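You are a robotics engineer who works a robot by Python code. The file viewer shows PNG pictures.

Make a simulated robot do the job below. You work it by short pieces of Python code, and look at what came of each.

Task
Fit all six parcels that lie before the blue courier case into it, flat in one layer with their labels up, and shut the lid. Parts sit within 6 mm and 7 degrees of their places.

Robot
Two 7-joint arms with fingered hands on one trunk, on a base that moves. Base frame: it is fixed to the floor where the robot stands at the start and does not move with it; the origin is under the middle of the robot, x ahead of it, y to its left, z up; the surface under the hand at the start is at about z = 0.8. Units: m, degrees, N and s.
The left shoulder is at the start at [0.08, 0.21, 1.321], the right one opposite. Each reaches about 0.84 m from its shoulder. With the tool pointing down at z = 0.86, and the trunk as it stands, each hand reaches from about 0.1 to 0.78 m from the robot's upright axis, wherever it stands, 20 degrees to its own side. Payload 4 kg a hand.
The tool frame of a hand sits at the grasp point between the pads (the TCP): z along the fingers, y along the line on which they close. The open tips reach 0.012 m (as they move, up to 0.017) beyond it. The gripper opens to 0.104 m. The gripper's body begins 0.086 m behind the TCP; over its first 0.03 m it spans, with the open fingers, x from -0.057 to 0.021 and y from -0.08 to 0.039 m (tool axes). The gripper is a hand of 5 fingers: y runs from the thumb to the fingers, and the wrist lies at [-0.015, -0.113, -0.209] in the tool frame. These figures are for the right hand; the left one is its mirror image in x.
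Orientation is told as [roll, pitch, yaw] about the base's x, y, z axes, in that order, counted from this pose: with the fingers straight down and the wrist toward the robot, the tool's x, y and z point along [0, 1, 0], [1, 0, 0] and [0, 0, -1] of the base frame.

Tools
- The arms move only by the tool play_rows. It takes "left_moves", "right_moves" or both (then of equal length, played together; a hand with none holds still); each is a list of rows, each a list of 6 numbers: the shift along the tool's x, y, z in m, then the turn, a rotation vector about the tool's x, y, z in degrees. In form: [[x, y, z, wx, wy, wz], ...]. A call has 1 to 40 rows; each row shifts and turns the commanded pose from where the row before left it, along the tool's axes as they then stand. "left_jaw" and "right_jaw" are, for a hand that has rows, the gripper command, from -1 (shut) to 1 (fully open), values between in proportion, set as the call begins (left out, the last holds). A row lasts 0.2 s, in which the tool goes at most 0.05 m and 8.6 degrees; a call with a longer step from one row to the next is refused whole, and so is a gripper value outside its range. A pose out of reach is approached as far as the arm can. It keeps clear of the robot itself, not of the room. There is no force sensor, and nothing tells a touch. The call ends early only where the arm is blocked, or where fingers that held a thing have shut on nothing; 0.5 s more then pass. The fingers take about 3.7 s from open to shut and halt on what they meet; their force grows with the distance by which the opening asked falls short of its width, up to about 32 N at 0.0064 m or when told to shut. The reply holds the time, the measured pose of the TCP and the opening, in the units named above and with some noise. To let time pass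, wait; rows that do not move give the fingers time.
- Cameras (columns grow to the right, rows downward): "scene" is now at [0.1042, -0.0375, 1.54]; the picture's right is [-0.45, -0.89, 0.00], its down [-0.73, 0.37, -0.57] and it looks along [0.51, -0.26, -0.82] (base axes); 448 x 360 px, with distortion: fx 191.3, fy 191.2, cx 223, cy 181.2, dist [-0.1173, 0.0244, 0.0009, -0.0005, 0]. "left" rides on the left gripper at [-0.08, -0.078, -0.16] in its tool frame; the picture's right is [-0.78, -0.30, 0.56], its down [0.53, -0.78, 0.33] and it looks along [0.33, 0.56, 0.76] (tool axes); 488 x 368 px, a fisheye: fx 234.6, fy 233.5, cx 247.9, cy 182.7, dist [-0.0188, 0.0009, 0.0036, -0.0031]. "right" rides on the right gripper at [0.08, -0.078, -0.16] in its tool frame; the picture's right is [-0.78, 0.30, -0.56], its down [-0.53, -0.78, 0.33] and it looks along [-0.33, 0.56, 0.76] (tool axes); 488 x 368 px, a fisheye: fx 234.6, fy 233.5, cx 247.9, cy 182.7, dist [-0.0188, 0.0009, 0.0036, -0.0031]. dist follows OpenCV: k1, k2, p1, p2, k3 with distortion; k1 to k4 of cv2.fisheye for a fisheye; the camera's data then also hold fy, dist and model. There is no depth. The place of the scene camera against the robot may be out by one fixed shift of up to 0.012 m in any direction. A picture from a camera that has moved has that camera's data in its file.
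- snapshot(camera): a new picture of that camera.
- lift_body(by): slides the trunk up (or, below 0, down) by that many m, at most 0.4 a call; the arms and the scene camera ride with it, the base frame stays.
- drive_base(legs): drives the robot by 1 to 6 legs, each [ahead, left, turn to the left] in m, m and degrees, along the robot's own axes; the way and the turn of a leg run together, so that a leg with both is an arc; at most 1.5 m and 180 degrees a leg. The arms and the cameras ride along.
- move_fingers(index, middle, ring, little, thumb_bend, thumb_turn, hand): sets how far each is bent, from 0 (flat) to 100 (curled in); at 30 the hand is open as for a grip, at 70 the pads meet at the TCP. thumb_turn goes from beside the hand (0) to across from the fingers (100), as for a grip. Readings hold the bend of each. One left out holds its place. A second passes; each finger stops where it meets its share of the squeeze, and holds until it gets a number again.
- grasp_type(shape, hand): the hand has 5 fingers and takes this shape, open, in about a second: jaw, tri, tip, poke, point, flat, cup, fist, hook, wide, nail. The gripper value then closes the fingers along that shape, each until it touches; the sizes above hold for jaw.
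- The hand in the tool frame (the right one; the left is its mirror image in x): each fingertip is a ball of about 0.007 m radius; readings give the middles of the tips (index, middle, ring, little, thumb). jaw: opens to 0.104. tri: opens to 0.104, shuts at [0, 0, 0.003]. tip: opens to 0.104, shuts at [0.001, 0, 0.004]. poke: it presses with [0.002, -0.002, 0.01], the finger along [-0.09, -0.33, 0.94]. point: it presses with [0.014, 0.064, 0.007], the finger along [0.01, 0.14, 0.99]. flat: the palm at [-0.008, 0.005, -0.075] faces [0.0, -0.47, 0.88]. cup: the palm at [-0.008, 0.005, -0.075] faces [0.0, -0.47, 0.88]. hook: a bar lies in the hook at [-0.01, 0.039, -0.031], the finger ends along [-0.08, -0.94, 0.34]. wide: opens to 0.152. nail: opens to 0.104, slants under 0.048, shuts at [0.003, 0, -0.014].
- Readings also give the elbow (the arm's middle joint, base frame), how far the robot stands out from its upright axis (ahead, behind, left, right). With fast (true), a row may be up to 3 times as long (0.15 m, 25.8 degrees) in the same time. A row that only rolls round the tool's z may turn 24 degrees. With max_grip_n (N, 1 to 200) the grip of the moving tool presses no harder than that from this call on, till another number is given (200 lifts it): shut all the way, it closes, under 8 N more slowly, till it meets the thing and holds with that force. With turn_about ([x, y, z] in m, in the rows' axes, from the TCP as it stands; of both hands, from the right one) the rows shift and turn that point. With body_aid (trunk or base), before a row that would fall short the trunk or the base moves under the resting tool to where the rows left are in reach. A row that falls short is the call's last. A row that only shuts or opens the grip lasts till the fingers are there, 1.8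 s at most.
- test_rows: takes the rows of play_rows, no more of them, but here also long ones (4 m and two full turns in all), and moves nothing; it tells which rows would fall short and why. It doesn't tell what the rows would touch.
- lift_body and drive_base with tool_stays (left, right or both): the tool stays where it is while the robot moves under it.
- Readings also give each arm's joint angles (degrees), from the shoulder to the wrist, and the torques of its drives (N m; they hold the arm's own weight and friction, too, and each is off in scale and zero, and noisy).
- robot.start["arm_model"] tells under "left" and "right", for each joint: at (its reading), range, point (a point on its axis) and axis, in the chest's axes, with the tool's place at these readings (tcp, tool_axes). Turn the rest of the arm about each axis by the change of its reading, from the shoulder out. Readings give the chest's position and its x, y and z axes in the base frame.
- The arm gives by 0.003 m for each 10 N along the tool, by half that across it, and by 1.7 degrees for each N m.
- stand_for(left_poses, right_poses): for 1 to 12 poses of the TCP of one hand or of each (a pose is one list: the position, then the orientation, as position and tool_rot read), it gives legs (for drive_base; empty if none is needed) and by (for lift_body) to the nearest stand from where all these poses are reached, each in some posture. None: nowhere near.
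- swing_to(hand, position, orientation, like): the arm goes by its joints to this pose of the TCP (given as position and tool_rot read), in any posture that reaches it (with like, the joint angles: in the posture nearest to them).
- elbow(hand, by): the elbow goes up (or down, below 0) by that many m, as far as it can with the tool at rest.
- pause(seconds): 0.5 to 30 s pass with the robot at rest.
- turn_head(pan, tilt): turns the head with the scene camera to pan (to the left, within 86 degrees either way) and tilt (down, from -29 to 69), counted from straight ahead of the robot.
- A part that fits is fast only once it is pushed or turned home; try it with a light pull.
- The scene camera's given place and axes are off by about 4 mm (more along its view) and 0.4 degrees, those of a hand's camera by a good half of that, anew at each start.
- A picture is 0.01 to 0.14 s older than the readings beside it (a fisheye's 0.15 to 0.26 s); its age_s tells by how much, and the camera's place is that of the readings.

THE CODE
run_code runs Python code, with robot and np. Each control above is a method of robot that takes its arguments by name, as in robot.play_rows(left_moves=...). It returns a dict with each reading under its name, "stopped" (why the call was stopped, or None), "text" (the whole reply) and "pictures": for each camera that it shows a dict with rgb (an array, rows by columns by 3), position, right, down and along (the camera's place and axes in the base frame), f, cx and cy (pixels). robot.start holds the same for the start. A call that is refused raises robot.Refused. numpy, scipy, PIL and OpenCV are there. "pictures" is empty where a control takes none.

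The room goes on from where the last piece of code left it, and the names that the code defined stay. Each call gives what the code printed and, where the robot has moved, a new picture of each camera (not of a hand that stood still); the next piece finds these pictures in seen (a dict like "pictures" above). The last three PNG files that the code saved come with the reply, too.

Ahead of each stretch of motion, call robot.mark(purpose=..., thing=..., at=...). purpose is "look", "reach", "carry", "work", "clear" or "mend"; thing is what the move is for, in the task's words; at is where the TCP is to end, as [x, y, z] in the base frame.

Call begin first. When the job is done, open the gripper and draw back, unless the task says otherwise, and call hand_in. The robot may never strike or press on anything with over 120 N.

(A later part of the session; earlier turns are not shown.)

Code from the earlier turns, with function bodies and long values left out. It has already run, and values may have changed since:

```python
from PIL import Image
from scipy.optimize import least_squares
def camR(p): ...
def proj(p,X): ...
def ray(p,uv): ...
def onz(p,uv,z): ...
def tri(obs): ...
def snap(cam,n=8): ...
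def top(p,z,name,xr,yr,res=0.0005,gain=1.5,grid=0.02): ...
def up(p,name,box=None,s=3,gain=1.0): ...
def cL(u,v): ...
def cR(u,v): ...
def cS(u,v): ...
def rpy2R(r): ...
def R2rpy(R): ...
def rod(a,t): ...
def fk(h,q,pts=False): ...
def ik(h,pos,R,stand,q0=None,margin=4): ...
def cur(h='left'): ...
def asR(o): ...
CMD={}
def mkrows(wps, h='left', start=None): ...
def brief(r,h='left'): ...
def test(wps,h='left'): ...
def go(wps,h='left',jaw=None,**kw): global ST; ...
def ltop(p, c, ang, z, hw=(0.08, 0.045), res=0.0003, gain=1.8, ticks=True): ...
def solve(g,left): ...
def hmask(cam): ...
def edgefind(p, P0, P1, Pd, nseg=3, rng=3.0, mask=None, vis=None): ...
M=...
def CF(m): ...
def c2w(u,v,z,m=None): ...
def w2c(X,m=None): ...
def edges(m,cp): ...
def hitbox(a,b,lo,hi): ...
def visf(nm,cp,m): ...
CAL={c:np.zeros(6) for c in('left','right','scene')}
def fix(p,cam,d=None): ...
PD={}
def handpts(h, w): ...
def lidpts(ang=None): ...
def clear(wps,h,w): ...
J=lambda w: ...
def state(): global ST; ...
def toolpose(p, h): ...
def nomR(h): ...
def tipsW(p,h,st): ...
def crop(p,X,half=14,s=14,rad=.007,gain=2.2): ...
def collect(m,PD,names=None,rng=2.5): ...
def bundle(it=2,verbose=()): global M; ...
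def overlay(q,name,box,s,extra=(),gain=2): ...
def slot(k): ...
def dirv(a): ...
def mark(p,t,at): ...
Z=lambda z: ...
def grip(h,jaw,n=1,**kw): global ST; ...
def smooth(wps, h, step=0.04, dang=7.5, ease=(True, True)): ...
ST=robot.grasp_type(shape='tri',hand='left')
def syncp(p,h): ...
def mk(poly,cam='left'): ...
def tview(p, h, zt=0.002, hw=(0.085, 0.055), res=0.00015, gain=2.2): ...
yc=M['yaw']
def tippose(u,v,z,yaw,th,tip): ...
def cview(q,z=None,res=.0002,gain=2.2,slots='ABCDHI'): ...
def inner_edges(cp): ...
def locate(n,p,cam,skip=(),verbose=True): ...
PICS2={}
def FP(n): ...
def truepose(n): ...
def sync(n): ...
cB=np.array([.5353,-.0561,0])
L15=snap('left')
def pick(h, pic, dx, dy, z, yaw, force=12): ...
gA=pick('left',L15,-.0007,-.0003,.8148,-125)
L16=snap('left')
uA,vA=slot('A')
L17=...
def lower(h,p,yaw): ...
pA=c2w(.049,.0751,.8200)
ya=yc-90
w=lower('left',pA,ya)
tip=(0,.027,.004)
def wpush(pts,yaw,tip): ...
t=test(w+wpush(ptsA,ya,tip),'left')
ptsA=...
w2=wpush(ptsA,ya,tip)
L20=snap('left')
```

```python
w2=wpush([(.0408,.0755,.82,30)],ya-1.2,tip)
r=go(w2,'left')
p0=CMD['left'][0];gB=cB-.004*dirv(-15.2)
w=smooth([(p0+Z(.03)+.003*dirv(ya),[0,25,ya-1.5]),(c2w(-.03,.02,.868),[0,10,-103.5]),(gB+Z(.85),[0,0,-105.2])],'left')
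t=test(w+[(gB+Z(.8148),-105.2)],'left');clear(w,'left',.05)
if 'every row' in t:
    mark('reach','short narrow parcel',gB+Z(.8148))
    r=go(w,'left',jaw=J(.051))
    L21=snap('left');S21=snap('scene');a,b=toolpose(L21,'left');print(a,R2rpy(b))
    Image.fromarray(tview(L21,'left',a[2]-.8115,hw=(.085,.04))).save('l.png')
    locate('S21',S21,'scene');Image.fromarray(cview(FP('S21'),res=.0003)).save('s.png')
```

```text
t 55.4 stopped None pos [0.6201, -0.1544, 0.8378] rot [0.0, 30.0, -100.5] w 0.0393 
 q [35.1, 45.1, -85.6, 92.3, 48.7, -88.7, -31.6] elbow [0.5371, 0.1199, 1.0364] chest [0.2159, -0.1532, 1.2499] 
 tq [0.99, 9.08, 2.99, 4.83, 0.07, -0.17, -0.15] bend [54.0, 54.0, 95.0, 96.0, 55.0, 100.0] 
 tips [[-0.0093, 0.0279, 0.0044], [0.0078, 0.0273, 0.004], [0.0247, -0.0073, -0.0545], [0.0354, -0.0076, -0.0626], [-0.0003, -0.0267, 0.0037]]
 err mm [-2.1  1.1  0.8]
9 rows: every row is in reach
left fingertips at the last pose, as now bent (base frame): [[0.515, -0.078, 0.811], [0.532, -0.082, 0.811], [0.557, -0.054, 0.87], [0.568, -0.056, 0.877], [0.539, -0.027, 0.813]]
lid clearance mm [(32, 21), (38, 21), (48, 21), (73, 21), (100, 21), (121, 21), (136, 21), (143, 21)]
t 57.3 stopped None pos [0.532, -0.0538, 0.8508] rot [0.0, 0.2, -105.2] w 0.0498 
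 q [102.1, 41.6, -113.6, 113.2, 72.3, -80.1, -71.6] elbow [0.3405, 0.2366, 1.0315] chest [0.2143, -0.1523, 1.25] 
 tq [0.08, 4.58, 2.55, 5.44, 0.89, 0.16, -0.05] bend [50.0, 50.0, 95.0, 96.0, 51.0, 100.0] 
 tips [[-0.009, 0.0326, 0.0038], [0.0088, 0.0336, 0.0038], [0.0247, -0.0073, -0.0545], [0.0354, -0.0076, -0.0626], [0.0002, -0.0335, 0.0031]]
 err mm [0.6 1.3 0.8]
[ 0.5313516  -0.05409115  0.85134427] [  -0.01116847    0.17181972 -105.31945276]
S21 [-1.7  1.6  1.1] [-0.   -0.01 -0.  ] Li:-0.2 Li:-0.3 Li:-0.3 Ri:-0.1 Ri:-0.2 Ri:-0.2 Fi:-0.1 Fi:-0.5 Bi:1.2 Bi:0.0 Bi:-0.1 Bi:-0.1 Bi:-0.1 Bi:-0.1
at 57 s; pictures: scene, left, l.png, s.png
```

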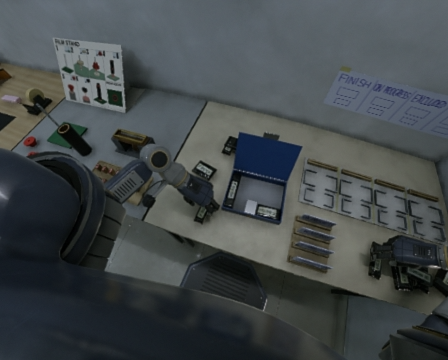

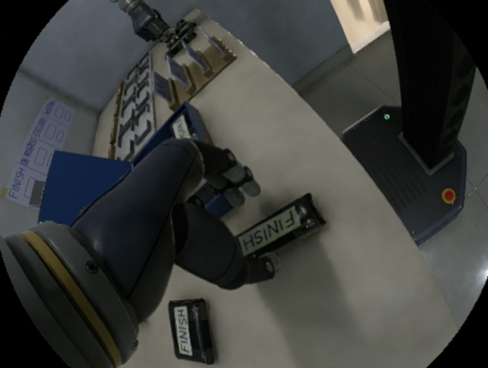

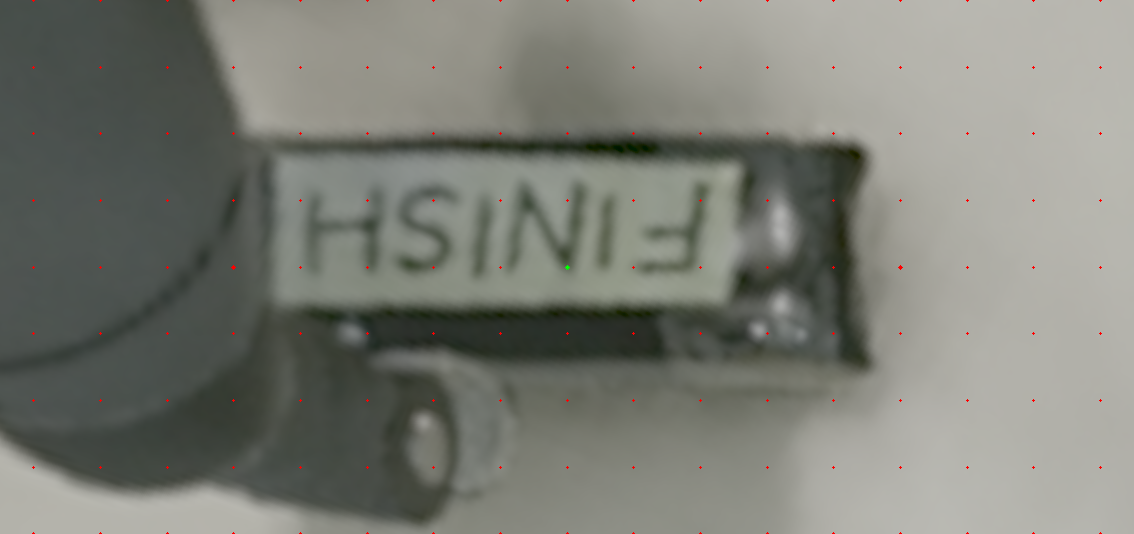

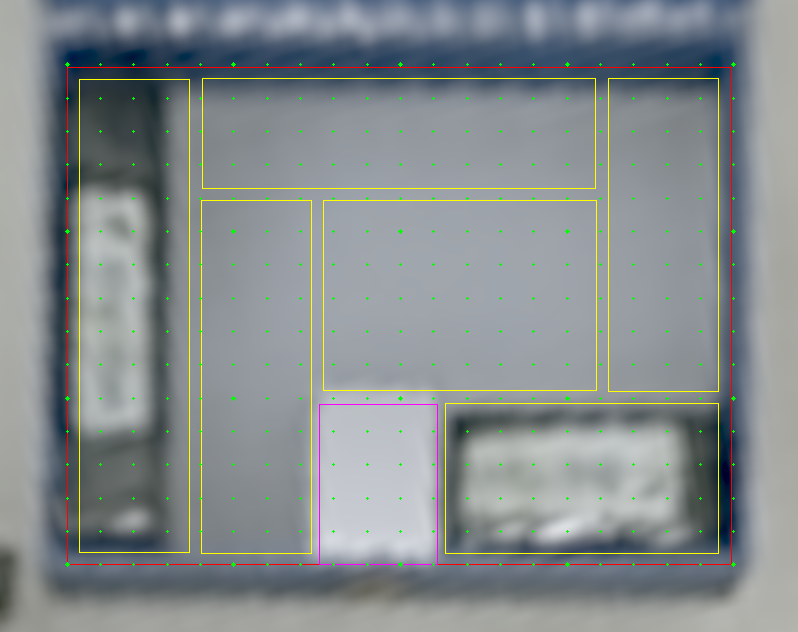

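```python
gB=pick('left',L21,.002,.002,.8148,-105.5)
L22=snap('left');print(toolpose(L22,'left')[0])
w=smooth([(gB+Z(.035),-105),(c2w(.02,.03,.868),-102),(c2w(.15,.0945,.855),ya)],'left',step=.036)
t=test(w,'left');clear(w,'left',.03)
if .024<ST['left_grip_width']<.033 and 'every row' in t:
    mark('carry','short narrow parcel',c2w(.15,.0945,.82))
    r=go(w,'left')
    L23=snap('left')
    Image.fromarray(np.vstack([tview(p,'left',.003,hw=(.085,.04)) for p in (L22,L23)])).save('l.png')
    L23['mask']=mk([(0,232),(50,218),(128,167),(168,135),(235,152),(262,195),(305,175),(320,215),(282,245),(278,272),(235,290),(178,270),(135,368),(0,368)])
    locate('L23',L23,'left',skip=['Li']);overlay(FP('L23'),'s.png',(140,90,440,368),4);Image.fromarray(cview(FP('L23'))).save('r.png')
```

```text
sync mm [-0.1  1.   1.1]
t 58.5 stopped None pos [0.5294, -0.0552, 0.8156] rot [-0.3, 0.3, -105.7] w 0.0498 
 q [96.5, 48.9, -121.2, 108.0, 76.3, -66.0, -73.0] elbow [0.3644, 0.261, 1.0614] chest [0.2138, -0.1518, 1.25] 
 tq [0.82, 5.67, 2.64, 5.61, 0.81, 0.2, -0.08] bend [50.0, 50.0, 95.0, 96.0, 51.0, 100.0] 
 tips [[-0.009, 0.0326, 0.0038], [0.0088, 0.0336, 0.0038], [0.0247, -0.0073, -0.0545], [0.0354, -0.0076, -0.0626], [0.0002, -0.0335, 0.0031]]
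 err mm [0.5 0.3 0.8]
t 60.2 stopped None pos [0.5294, -0.0552, 0.8158] rot [-0.3, 0.2, -105.7] w 0.026 
 q [96.6, 48.8, -121.2, 108.0, 76.3, -66.0, -73.0] elbow [0.3644, 0.261, 1.0614] chest [0.2138, -0.1518, 1.2499] 
 tq [0.44, 5.44, 2.57, 5.53, 0.74, 0.17, -0.09] bend [59.0, 60.0, 98.0, 100.0, 59.0, 100.0] 
 tips [[-0.0084, 0.0201, 0.0044], [0.0089, 0.0208, 0.0036], [0.0252, -0.0066, -0.0599], [0.035, -0.0081, -0.0679], [0.0004, -0.023, 0.0039]]
[ 0.52902491 -0.05646305  0.81462937]
11 rows: every row is in reach
left fingertips at the last pose, as now bent (base frame): [[0.607, -0.305, 0.85], [0.625, -0.309, 0.85], [0.645, -0.284, 0.914], [0.655, -0.285, 0.921], [0.623, -0.264, 0.851]]
lid clearance mm [(139, 20), (143, 21), (133, 21), (112, 21), (93, 21), (76, 21), (60, 21), (44, 21), (31, 21), (23, 21), (19, 21)]
t 62.9 stopped None pos [0.6191, -0.2877, 0.8513] rot [-0.4, 0.4, -99.2] w 0.026 
 q [30.2, 47.4, -84.6, 85.3, 68.2, -60.1, -36.5] elbow [0.5527, 0.1084, 1.0491] chest [0.215, -0.1517, 1.2508] 
 tq [0.72, 8.62, 3.84, 5.36, 0.36, 0.71, -0.06] bend [59.0, 60.0, 100.0, 100.0, 59.0, 100.0] 
 tips [[-0.0084, 0.0201, 0.0044], [0.0092, 0.0197, 0.0043], [0.0254, -0.004, -0.0663], [0.036, -0.0058, -0.0702], [0.0004, -0.023, 0.0039]]
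 err mm [-0.5 -0.4 -3.7]
L23 [ 0.8 -0.1 -0. ] [0.02 0.   0.02] Ri:-0.2 Ri:0.2 Fi:0.4 Fi:0.0 Fi:0.2 Fi:0.2 Fi:0.2 Fi:-0.2 Fi:-0.1 Fi:-0.2 Fi:-0.3 Fi:-0.3
TCP in case [0.1513 0.0961 0.8521] [ -0.4    0.37 -99.4 ] cmd [0.15   0.0945 0.855 ] read [0.1504 0.0941 0.8513]
at 63 s; pictures: scene, left, l.png, s.png, r.png
```

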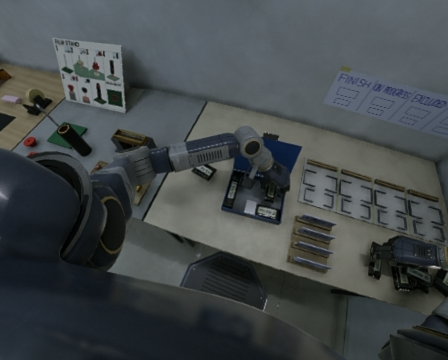

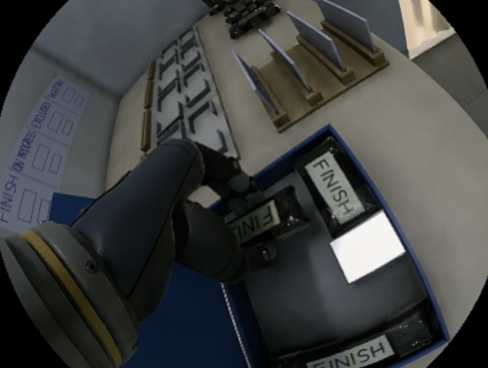

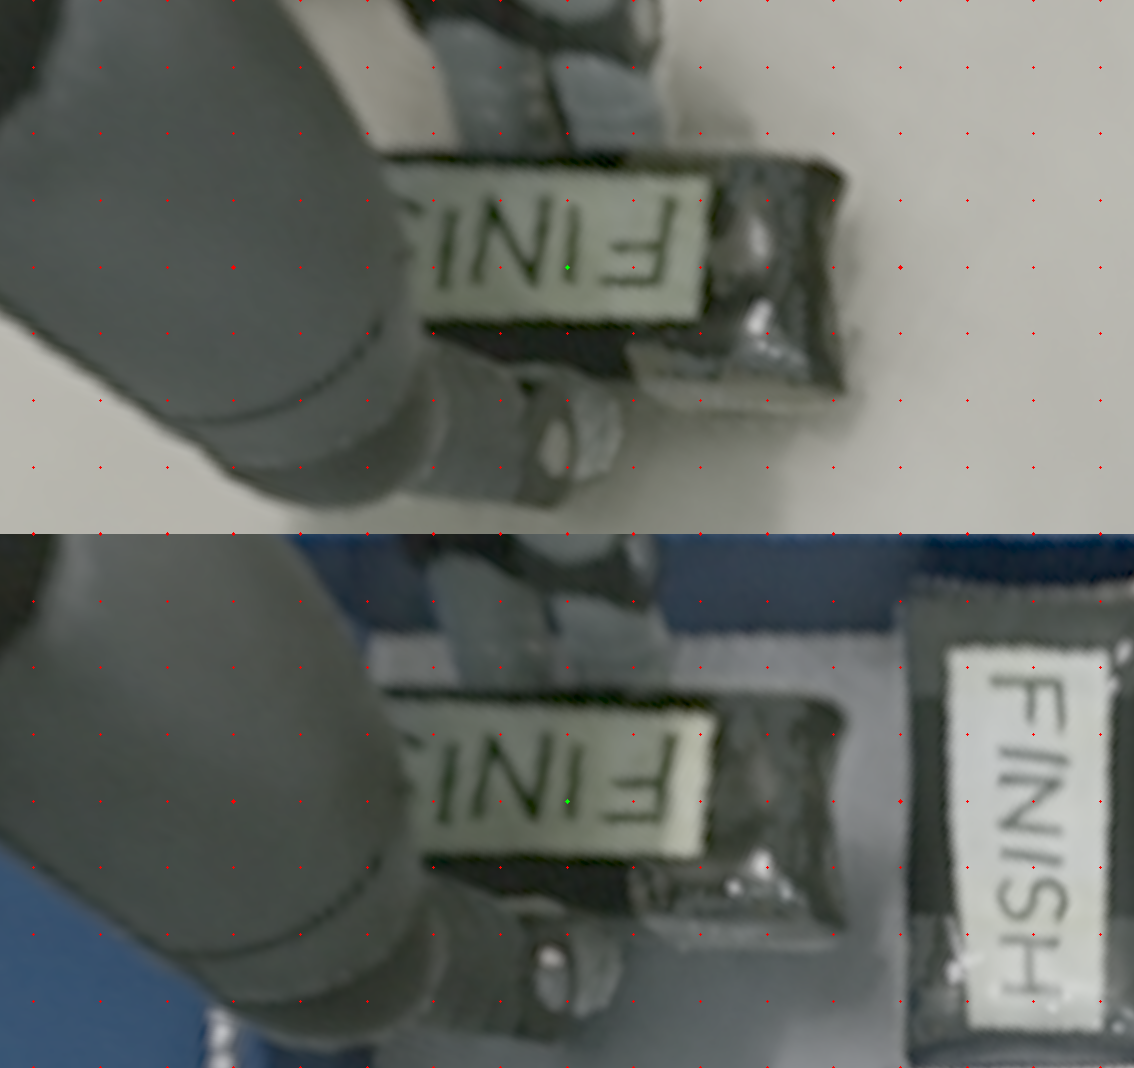

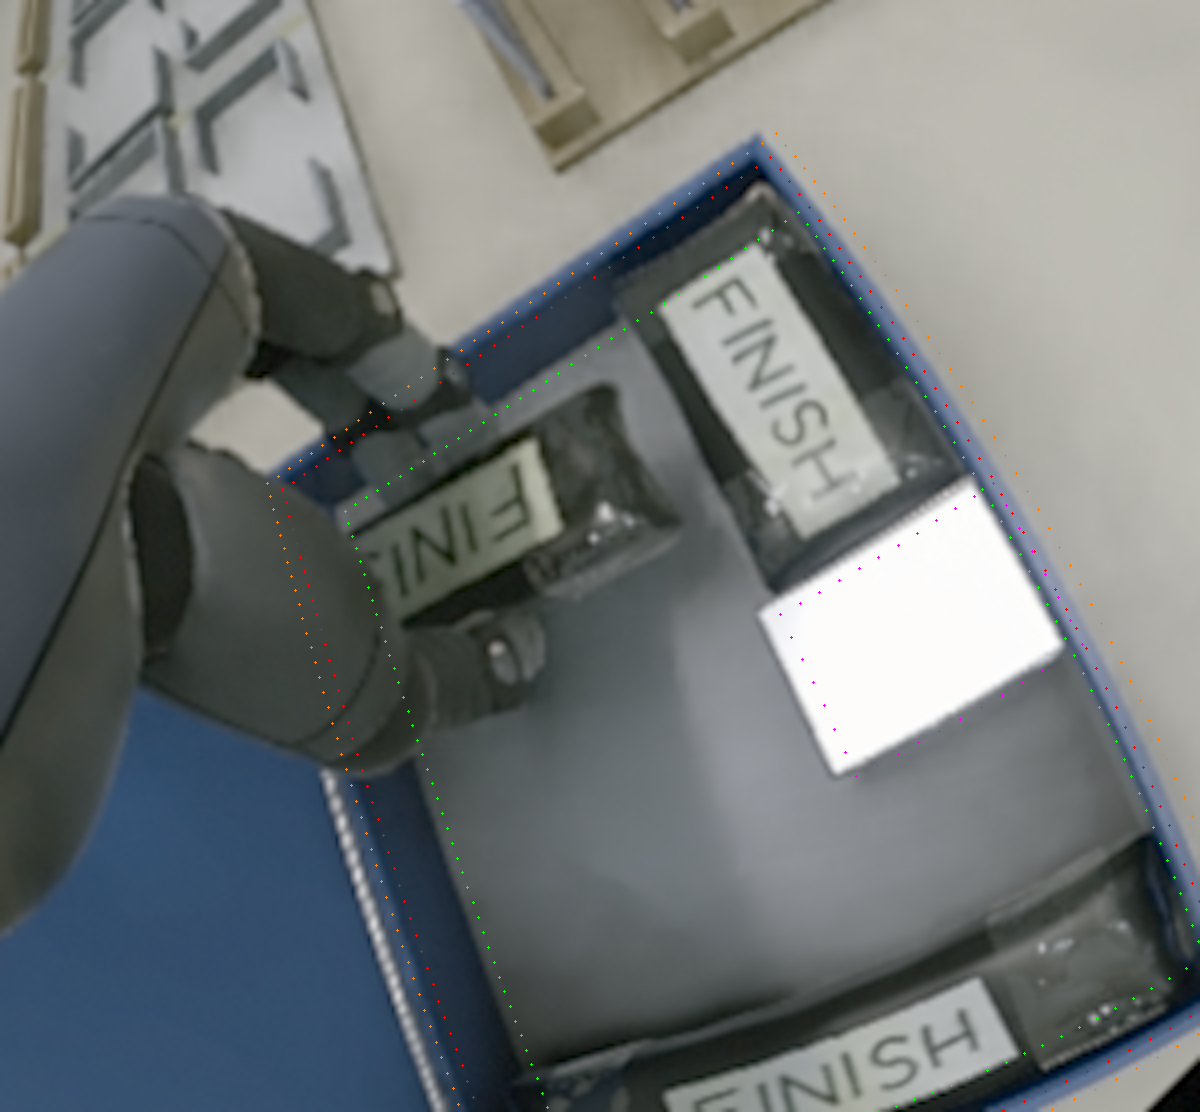

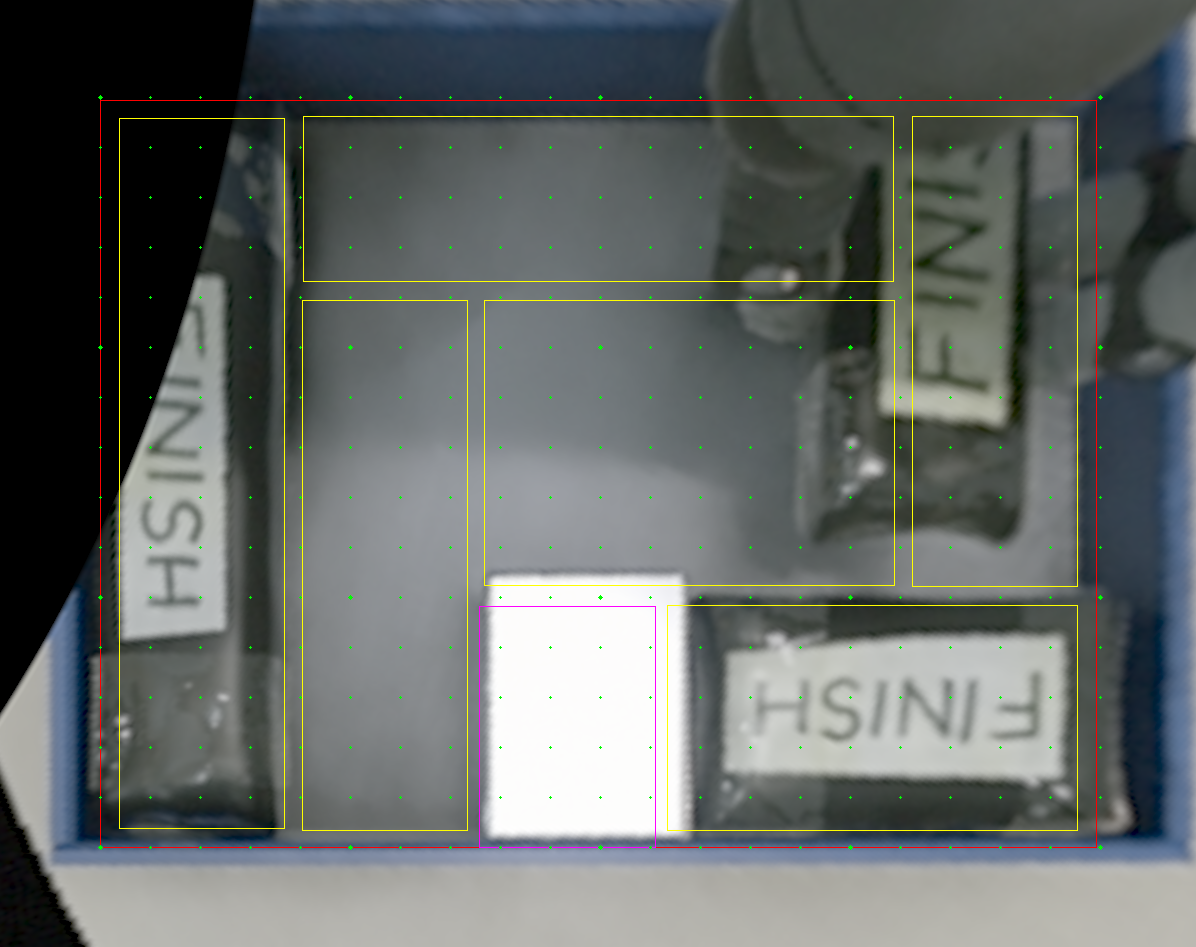

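```python
def locpts(n,p,cam,pts,box,s):
    PICS2[n]=(p,cam)
    X=np.array([c2w(*a) for a,b in pts]);uv=(np.array([b for a,b in pts])+.5)/s-.5+box
    def f(x): return np.r_[((proj(fix(p,cam,CAL[cam]+x),X)-uv)/.6).ravel(),(camR(p).T@x[:3])/[.0015,.0015,.001],x[3:]/.06]
    sol=least_squares(f,np.zeros(6),x_scale=[.001]*3+[.06]*3);PD[n]=sol.x
    a,b=truepose(n);print((sol.fun[:-6]*.6).round(1),'TCP in case',w2c(a).round(4),R2rpy(b).round(2),'cmd',w2c(CMD[cam][0]).round(4))
K={'11':(M['u1'],M['v1'],M['zb']),'01':(M['u0'],M['v1'],M['zb']),'00':(M['u0'],0,M['zb']),'10':(M['u1'],0,M['zb']),'FRo':(M['W']+.0042,-.0042,M['zr']),'FLo':(-.0042,-.0042,M['zr']),'FRi':(M['W'],0,M['zr']),'FLi':(0,0,M['zr']),'BRi':(M['W'],M['D'],M['zr']),'BLi':(0,M['D'],M['zr'])}
locpts('L23',L23,'left',[(K['11'],(758,612)),(K['01'],(836,775)),(K['00'],(1064,645)),(K['10'],(972,479)),(K['FRo'],(759,133))],(140,90),4)
Image.fromarray(cview(FP('L23'))).save('r.png')
sync('L23')
pB=c2w(.1495,.0935,.8207);yb=ya+.9
w=lower('left',pB,yb)[1:]
ttip=(0,-.027,.0035)
ptsB=[(u,v,z,th) for u,v,z,th in [(.1228,.094,.8185,-4),(.124,.0955,.8195,-12),(.126,.0975,.82,-20),(.130,.0985,.82,-27),(.139,.0985,.82,-30),(.149,.0985,.82,-30),(.1545,.0985,.82,-30),(.157,.0985,.82,-30)]]
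t=test(w+wpush(ptsB,ya,ttip),'left');clear(w+wpush(ptsB,ya,ttip),'left',.04)
```

```text
[ 0.5 -0.  -0.3 -0.3 -0.2 -0.4  0.5  0.7 -0.1  0.2] TCP in case [0.1491 0.0929 0.8509] [ -0.41   0.39 -99.37] cmd [0.15   0.0945 0.855 ]
sync mm [-1.5  1.1 -4.1]
12 rows: every row is in reach
left fingertips at the last pose, as now bent (base frame): [[0.608, -0.335, 0.846], [0.626, -0.338, 0.846], [0.651, -0.285, 0.895], [0.663, -0.283, 0.898], [0.623, -0.299, 0.825]]
lid clearance mm [(15, 21), (12, 21), (10, 21), (9, 21), (10, 21), (10, 21), (10, 21), (9, 21), (10, 21), (10, 21), (10, 21), (10, 21)]
at 63 s; pictures: scene, r.png
```

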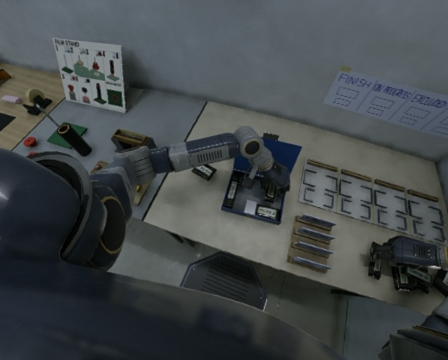

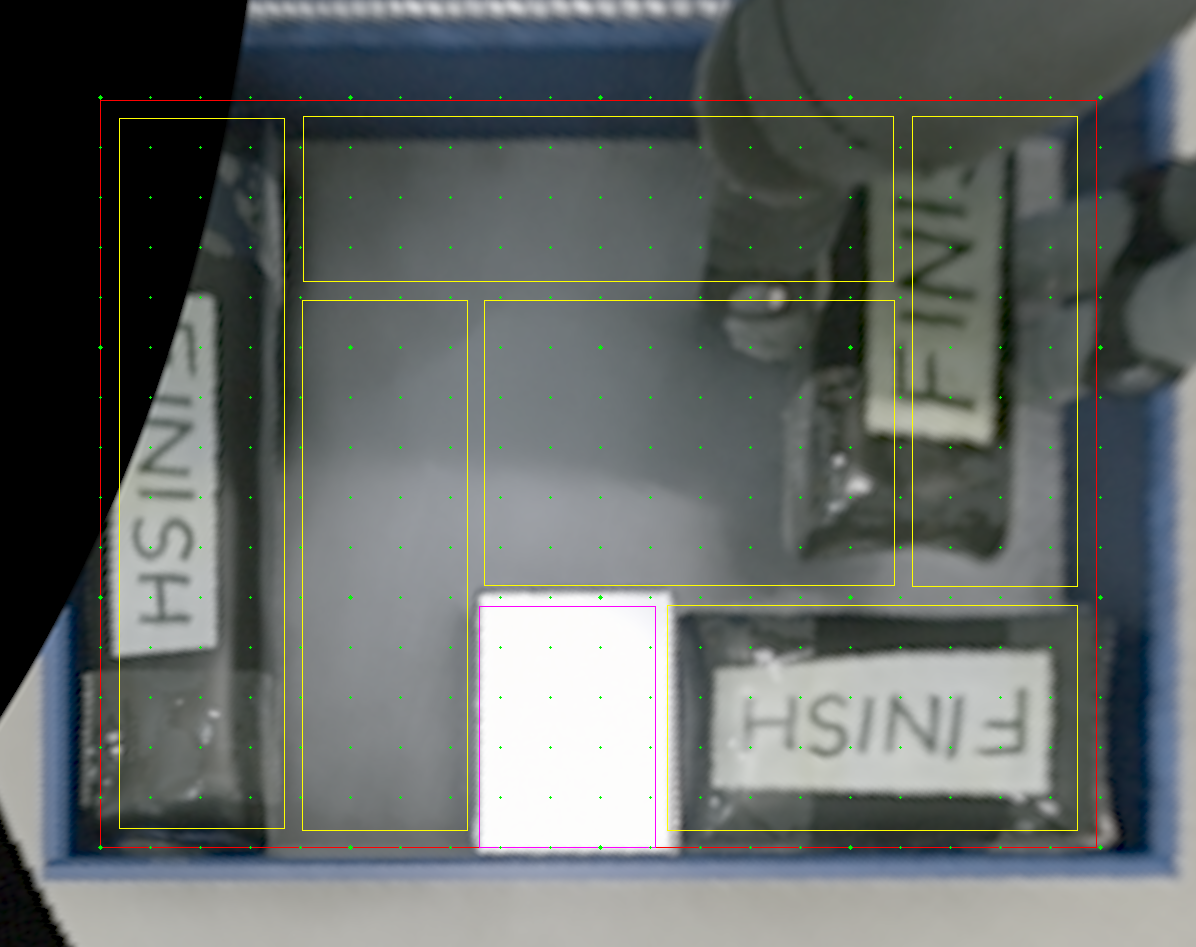

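```python
mark('carry','short narrow parcel',pB)
r=go(w,'left')
if not r['stopped'] and abs(r['left_position'][2]-pB[2])<.003:
    grip('left',J(.040))
L24=snap('left');L24['mask']=L23['mask']
locate('L24',L24,'left',skip=['Li','Fi']);Image.fromarray(cview(FP('L24'))).save('r.png');overlay(FP('L24'),'s.png',(140,70,460,368),4)
```

```text
t 63.9 stopped None pos [0.6197, -0.2868, 0.8238] rot [-0.1, 0.2, -98.4] w 0.026 
 q [30.3, 44.5, -85.8, 82.0, 66.6, -56.9, -39.1] elbow [0.5414, 0.1072, 1.0356] chest [0.2148, -0.1516, 1.2508] 
 tq [0.89, 8.8, 3.66, 5.35, 0.41, 0.64, -0.14] bend [59.0, 60.0, 100.0, 100.0, 59.0, 100.0] 
 tips [[-0.0084, 0.0201, 0.0044], [0.0092, 0.0197, 0.0043], [0.0254, -0.004, -0.0663], [0.036, -0.0058, -0.0702], [0.0004, -0.023, 0.0039]]
 err mm [ 1.  -0.1  3.1]
L24 [-0.2 -1.5  0.5] [ 0.01 -0.01 -0.  ] Ri:-0.3 Ri:0.0
TCP in case [0.1532 0.0955 0.8236] [ -0.08   0.19 -98.35] cmd [0.1495 0.0935 0.8207] read [0.1494 0.0945 0.8238]
at 64 s; pictures: scene, left, r.png, s.png
```

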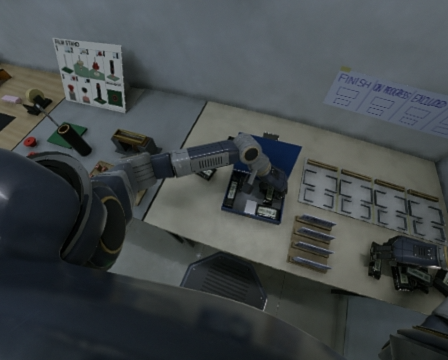

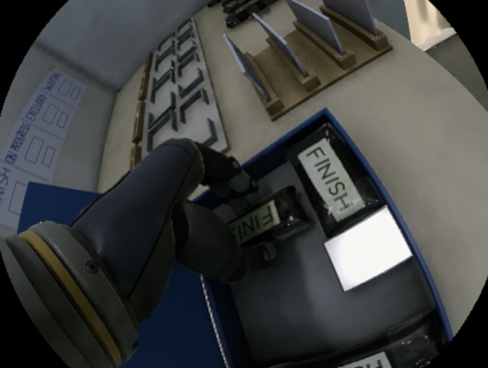

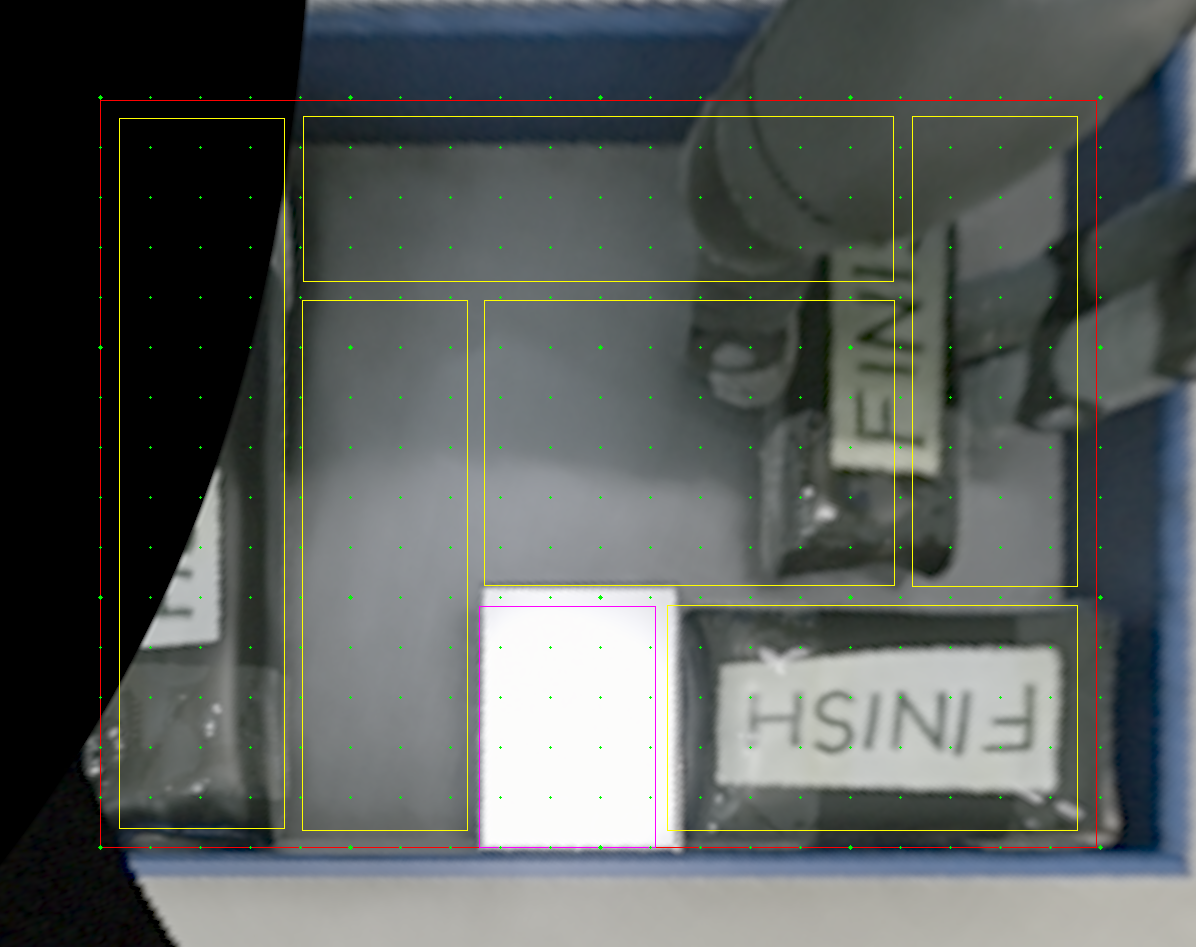

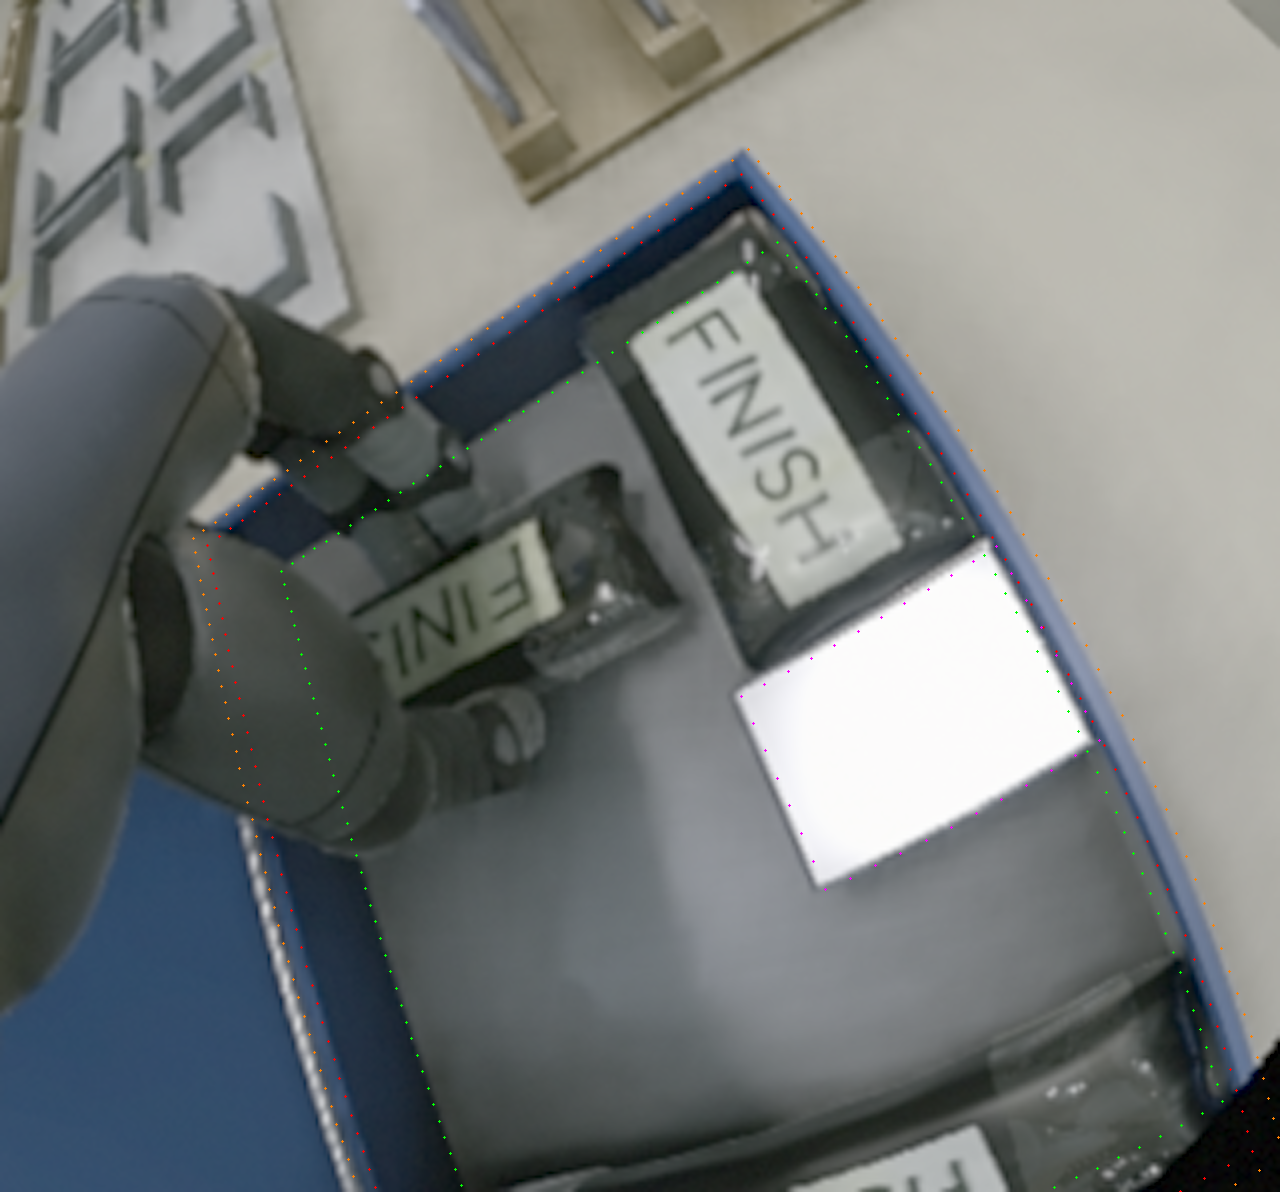

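```python
locpts('L24',L24,'left',[(K['11'],(733,693)),(K['01'],(817,889)),(K['00'],(1093,740)),(K['10'],(987,539)),(K['FRo'],(742,148))],(140,70),4)
sync('L24')
r=go([(c2w(.150,.094,.8207),yb)],'left')
grip('left',J(.040))
L25=snap('left');L25['mask']=L23['mask']
locate('L25',L25,'left',skip=['Li','Fi']);Image.fromarray(cview(FP('L25'))).save('r.png');overlay(FP('L25'),'s.png',(140,70,460,368),4)
```

```text
[ 0.   0.1 -0.1 -0.4 -0.1 -0.6  0.4  1.  -0.3 -0.2] TCP in case [0.1523 0.0946 0.8227] [ -0.08   0.19 -98.35] cmd [0.1495 0.0935 0.8207]
sync mm [ 0.7 -3.   2. ]
t 64.5 stopped None pos [0.6216, -0.2864, 0.8226] rot [-0.1, 0.2, -98.2] w 0.026 
 q [31.1, 44.1, -86.1, 82.2, 66.4, -56.8, -39.5] elbow [0.5407, 0.1063, 1.0327] chest [0.2149, -0.1515, 1.2508] 
 tq [0.73, 8.34, 3.49, 5.68, 0.4, 0.66, -0.12] bend [59.0, 60.0, 100.0, 100.0, 59.0, 100.0] 
 tips [[-0.0084, 0.0201, 0.0044], [0.0092, 0.0197, 0.0043], [0.0254, -0.004, -0.0663], [0.036, -0.0058, -0.0702], [0.0004, -0.023, 0.0039]]
 err mm [2.5 0.9 1.9]
t 66.0 stopped None pos [0.6214, -0.2866, 0.8227] rot [-0.1, 0.3, -98.3] w 0.0381 
 q [31.0, 44.1, -86.1, 82.2, 66.4, -56.8, -39.4] elbow [0.5407, 0.1063, 1.0327] chest [0.2148, -0.1516, 1.2508] 
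 tq [0.51, 8.7, 3.6, 5.32, 0.45, 0.6, -0.1] bend [54.0, 54.0, 96.0, 97.0, 55.0, 100.0] 
 tips [[-0.0094, 0.0281, 0.0041], [0.0095, 0.0267, 0.0039], [0.0249, -0.0067, -0.0566], [0.0374, -0.0081, -0.0641], [0.0005, -0.0281, 0.0033]]
L25 [ 0.1  0.4 -0.1] [-0.  0.  0.] Ri:-0.1 Ri:0.1
TCP in case [0.1483 0.0936 0.8215] [ -0.13   0.35 -98.4 ] cmd [0.15   0.094  0.8207] read [0.149  0.0962 0.8227]
at 66 s; pictures: scene, left, r.png, s.png
```

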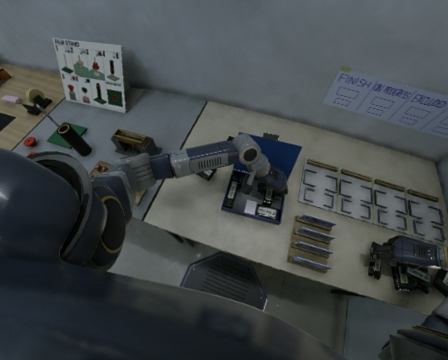

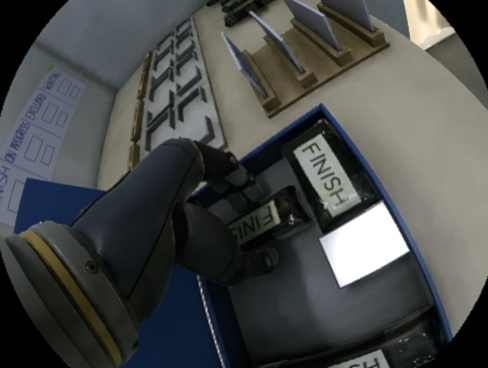

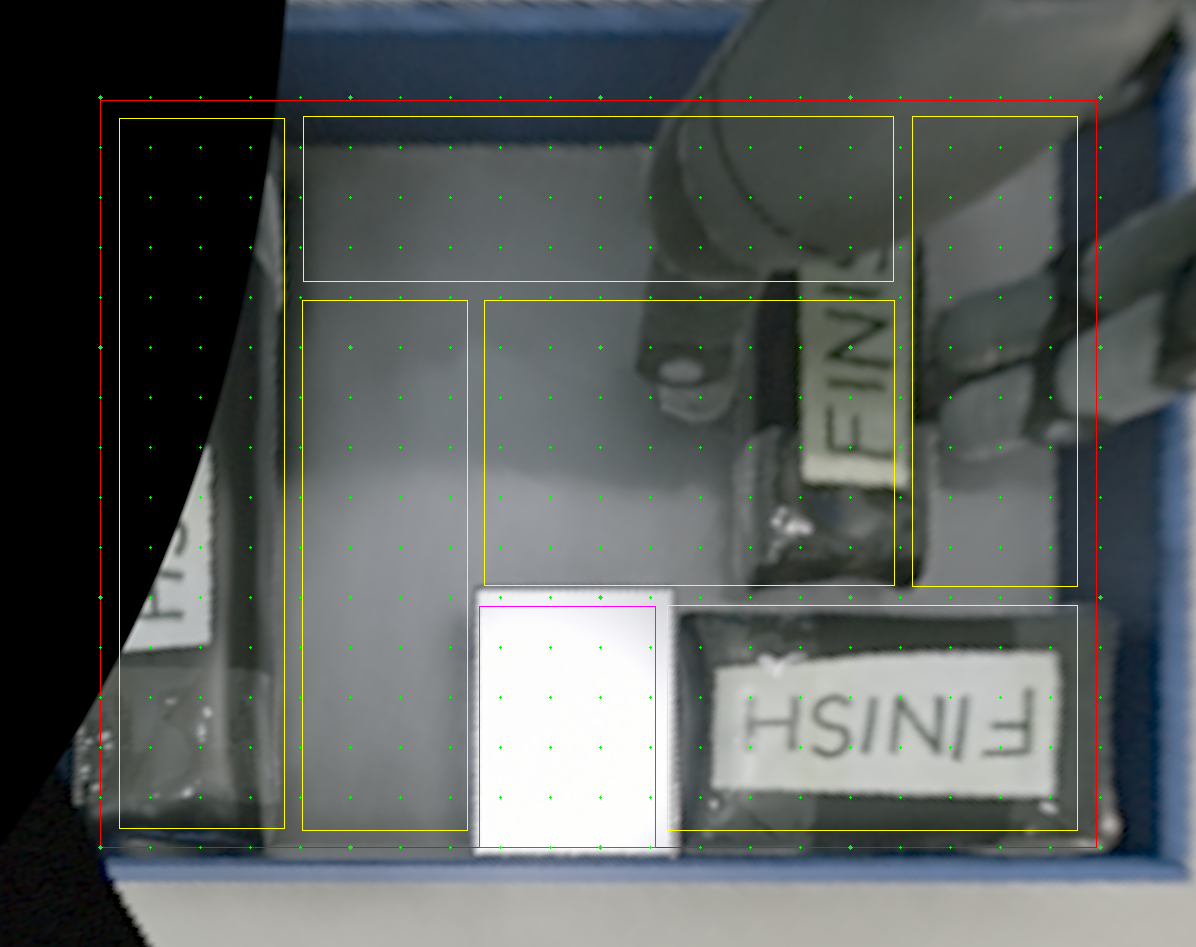

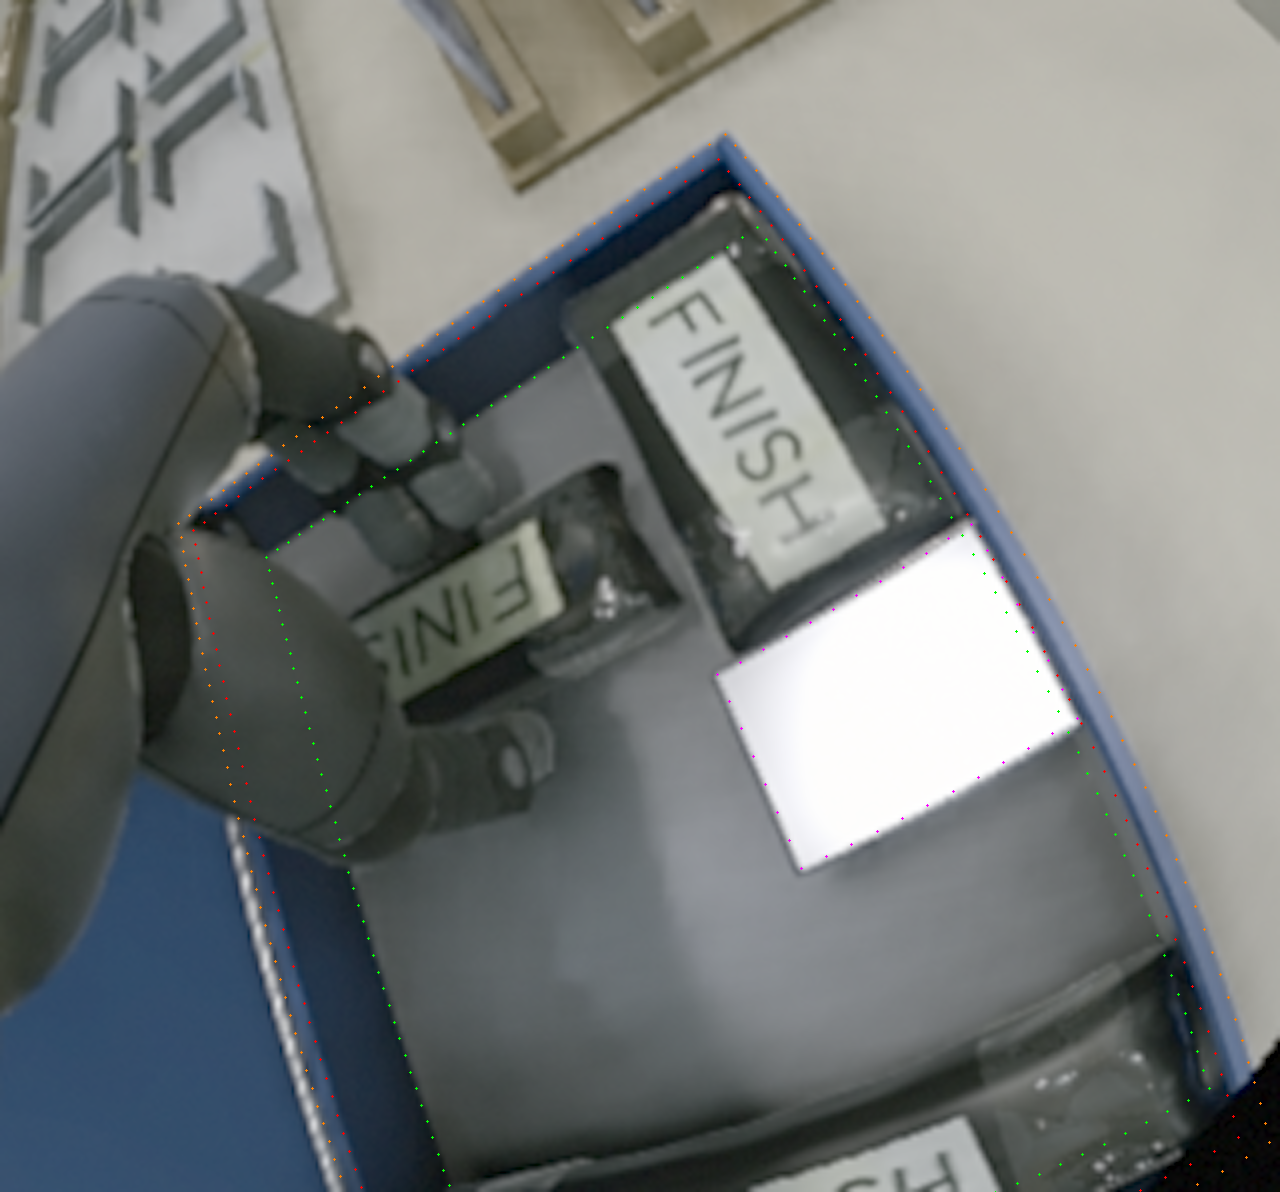

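```python
sync('L25');ttip=(0.0005,-.028,.0033)
ptsB=[(u,v,z,th) for u,v,z,th in [(.1208,.0948,.8187,-4),(.122,.097,.8192,-12),(.124,.0988,.8195,-20),(.129,.0988,.8195,-27),(.138,.0988,.8195,-30),(.148,.0988,.8195,-30),(.154,.0988,.8195,-30),(.1565,.0988,.8195,-30)]]
w2=wpush(ptsB,ya,ttip)
mark('work','short narrow parcel',w2[-1][0])
r=go(w2,'left')
L26=snap('left');L26['mask']=L23['mask'];S26=snap('scene')
locate('L26',L26,'left',skip=['Fi']);Image.fromarray(cview(FP('L26'))).save('r.png');overlay(FP('L26'),'s.png',(140,70,460,368),4)
locate('S26',S26,'scene',skip=['Li']);Image.fromarray(cview(FP('S26'),res=.0003)).save('l.png')
```

```text
sync mm [-0.1  1.7  0.8]
t 68.1 stopped None pos [0.6198, -0.3161, 0.8374] rot [-0.2, -29.9, -99.1] w 0.0382 
 q [40.3, 29.3, -78.0, 74.1, 95.9, -52.3, -82.2] elbow [0.4667, 0.1088, 0.9855] chest [0.2147, -0.1515, 1.2508] 
 tq [0.87, 6.27, 2.34, 6.67, 0.92, 0.24, -0.05] bend [54.0, 54.0, 95.0, 96.0, 56.0, 100.0] 
 tips [[-0.0094, 0.0281, 0.0041], [0.0095, 0.0267, 0.0039], [0.025, -0.0069, -0.0563], [0.036, -0.0079, -0.0616], [0.0005, -0.0281, 0.0033]]
 err mm [1.1 0.6 1. ]
TCP in case [0.1794 0.0979 0.837 ] [ -0.22 -29.92 -99.1 ] cmd [0.1791 0.0983 0.8364] read [0.1783 0.0993 0.8374]
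S26 [-1.6 -0.1 -0.5] [-0.01  0.    0.  ] Ri:0.2 Ri:-0.8 Fi:0.1 Fi:-0.5
at 68 s; pictures: scene, left, r.png, s.png, l.png
```

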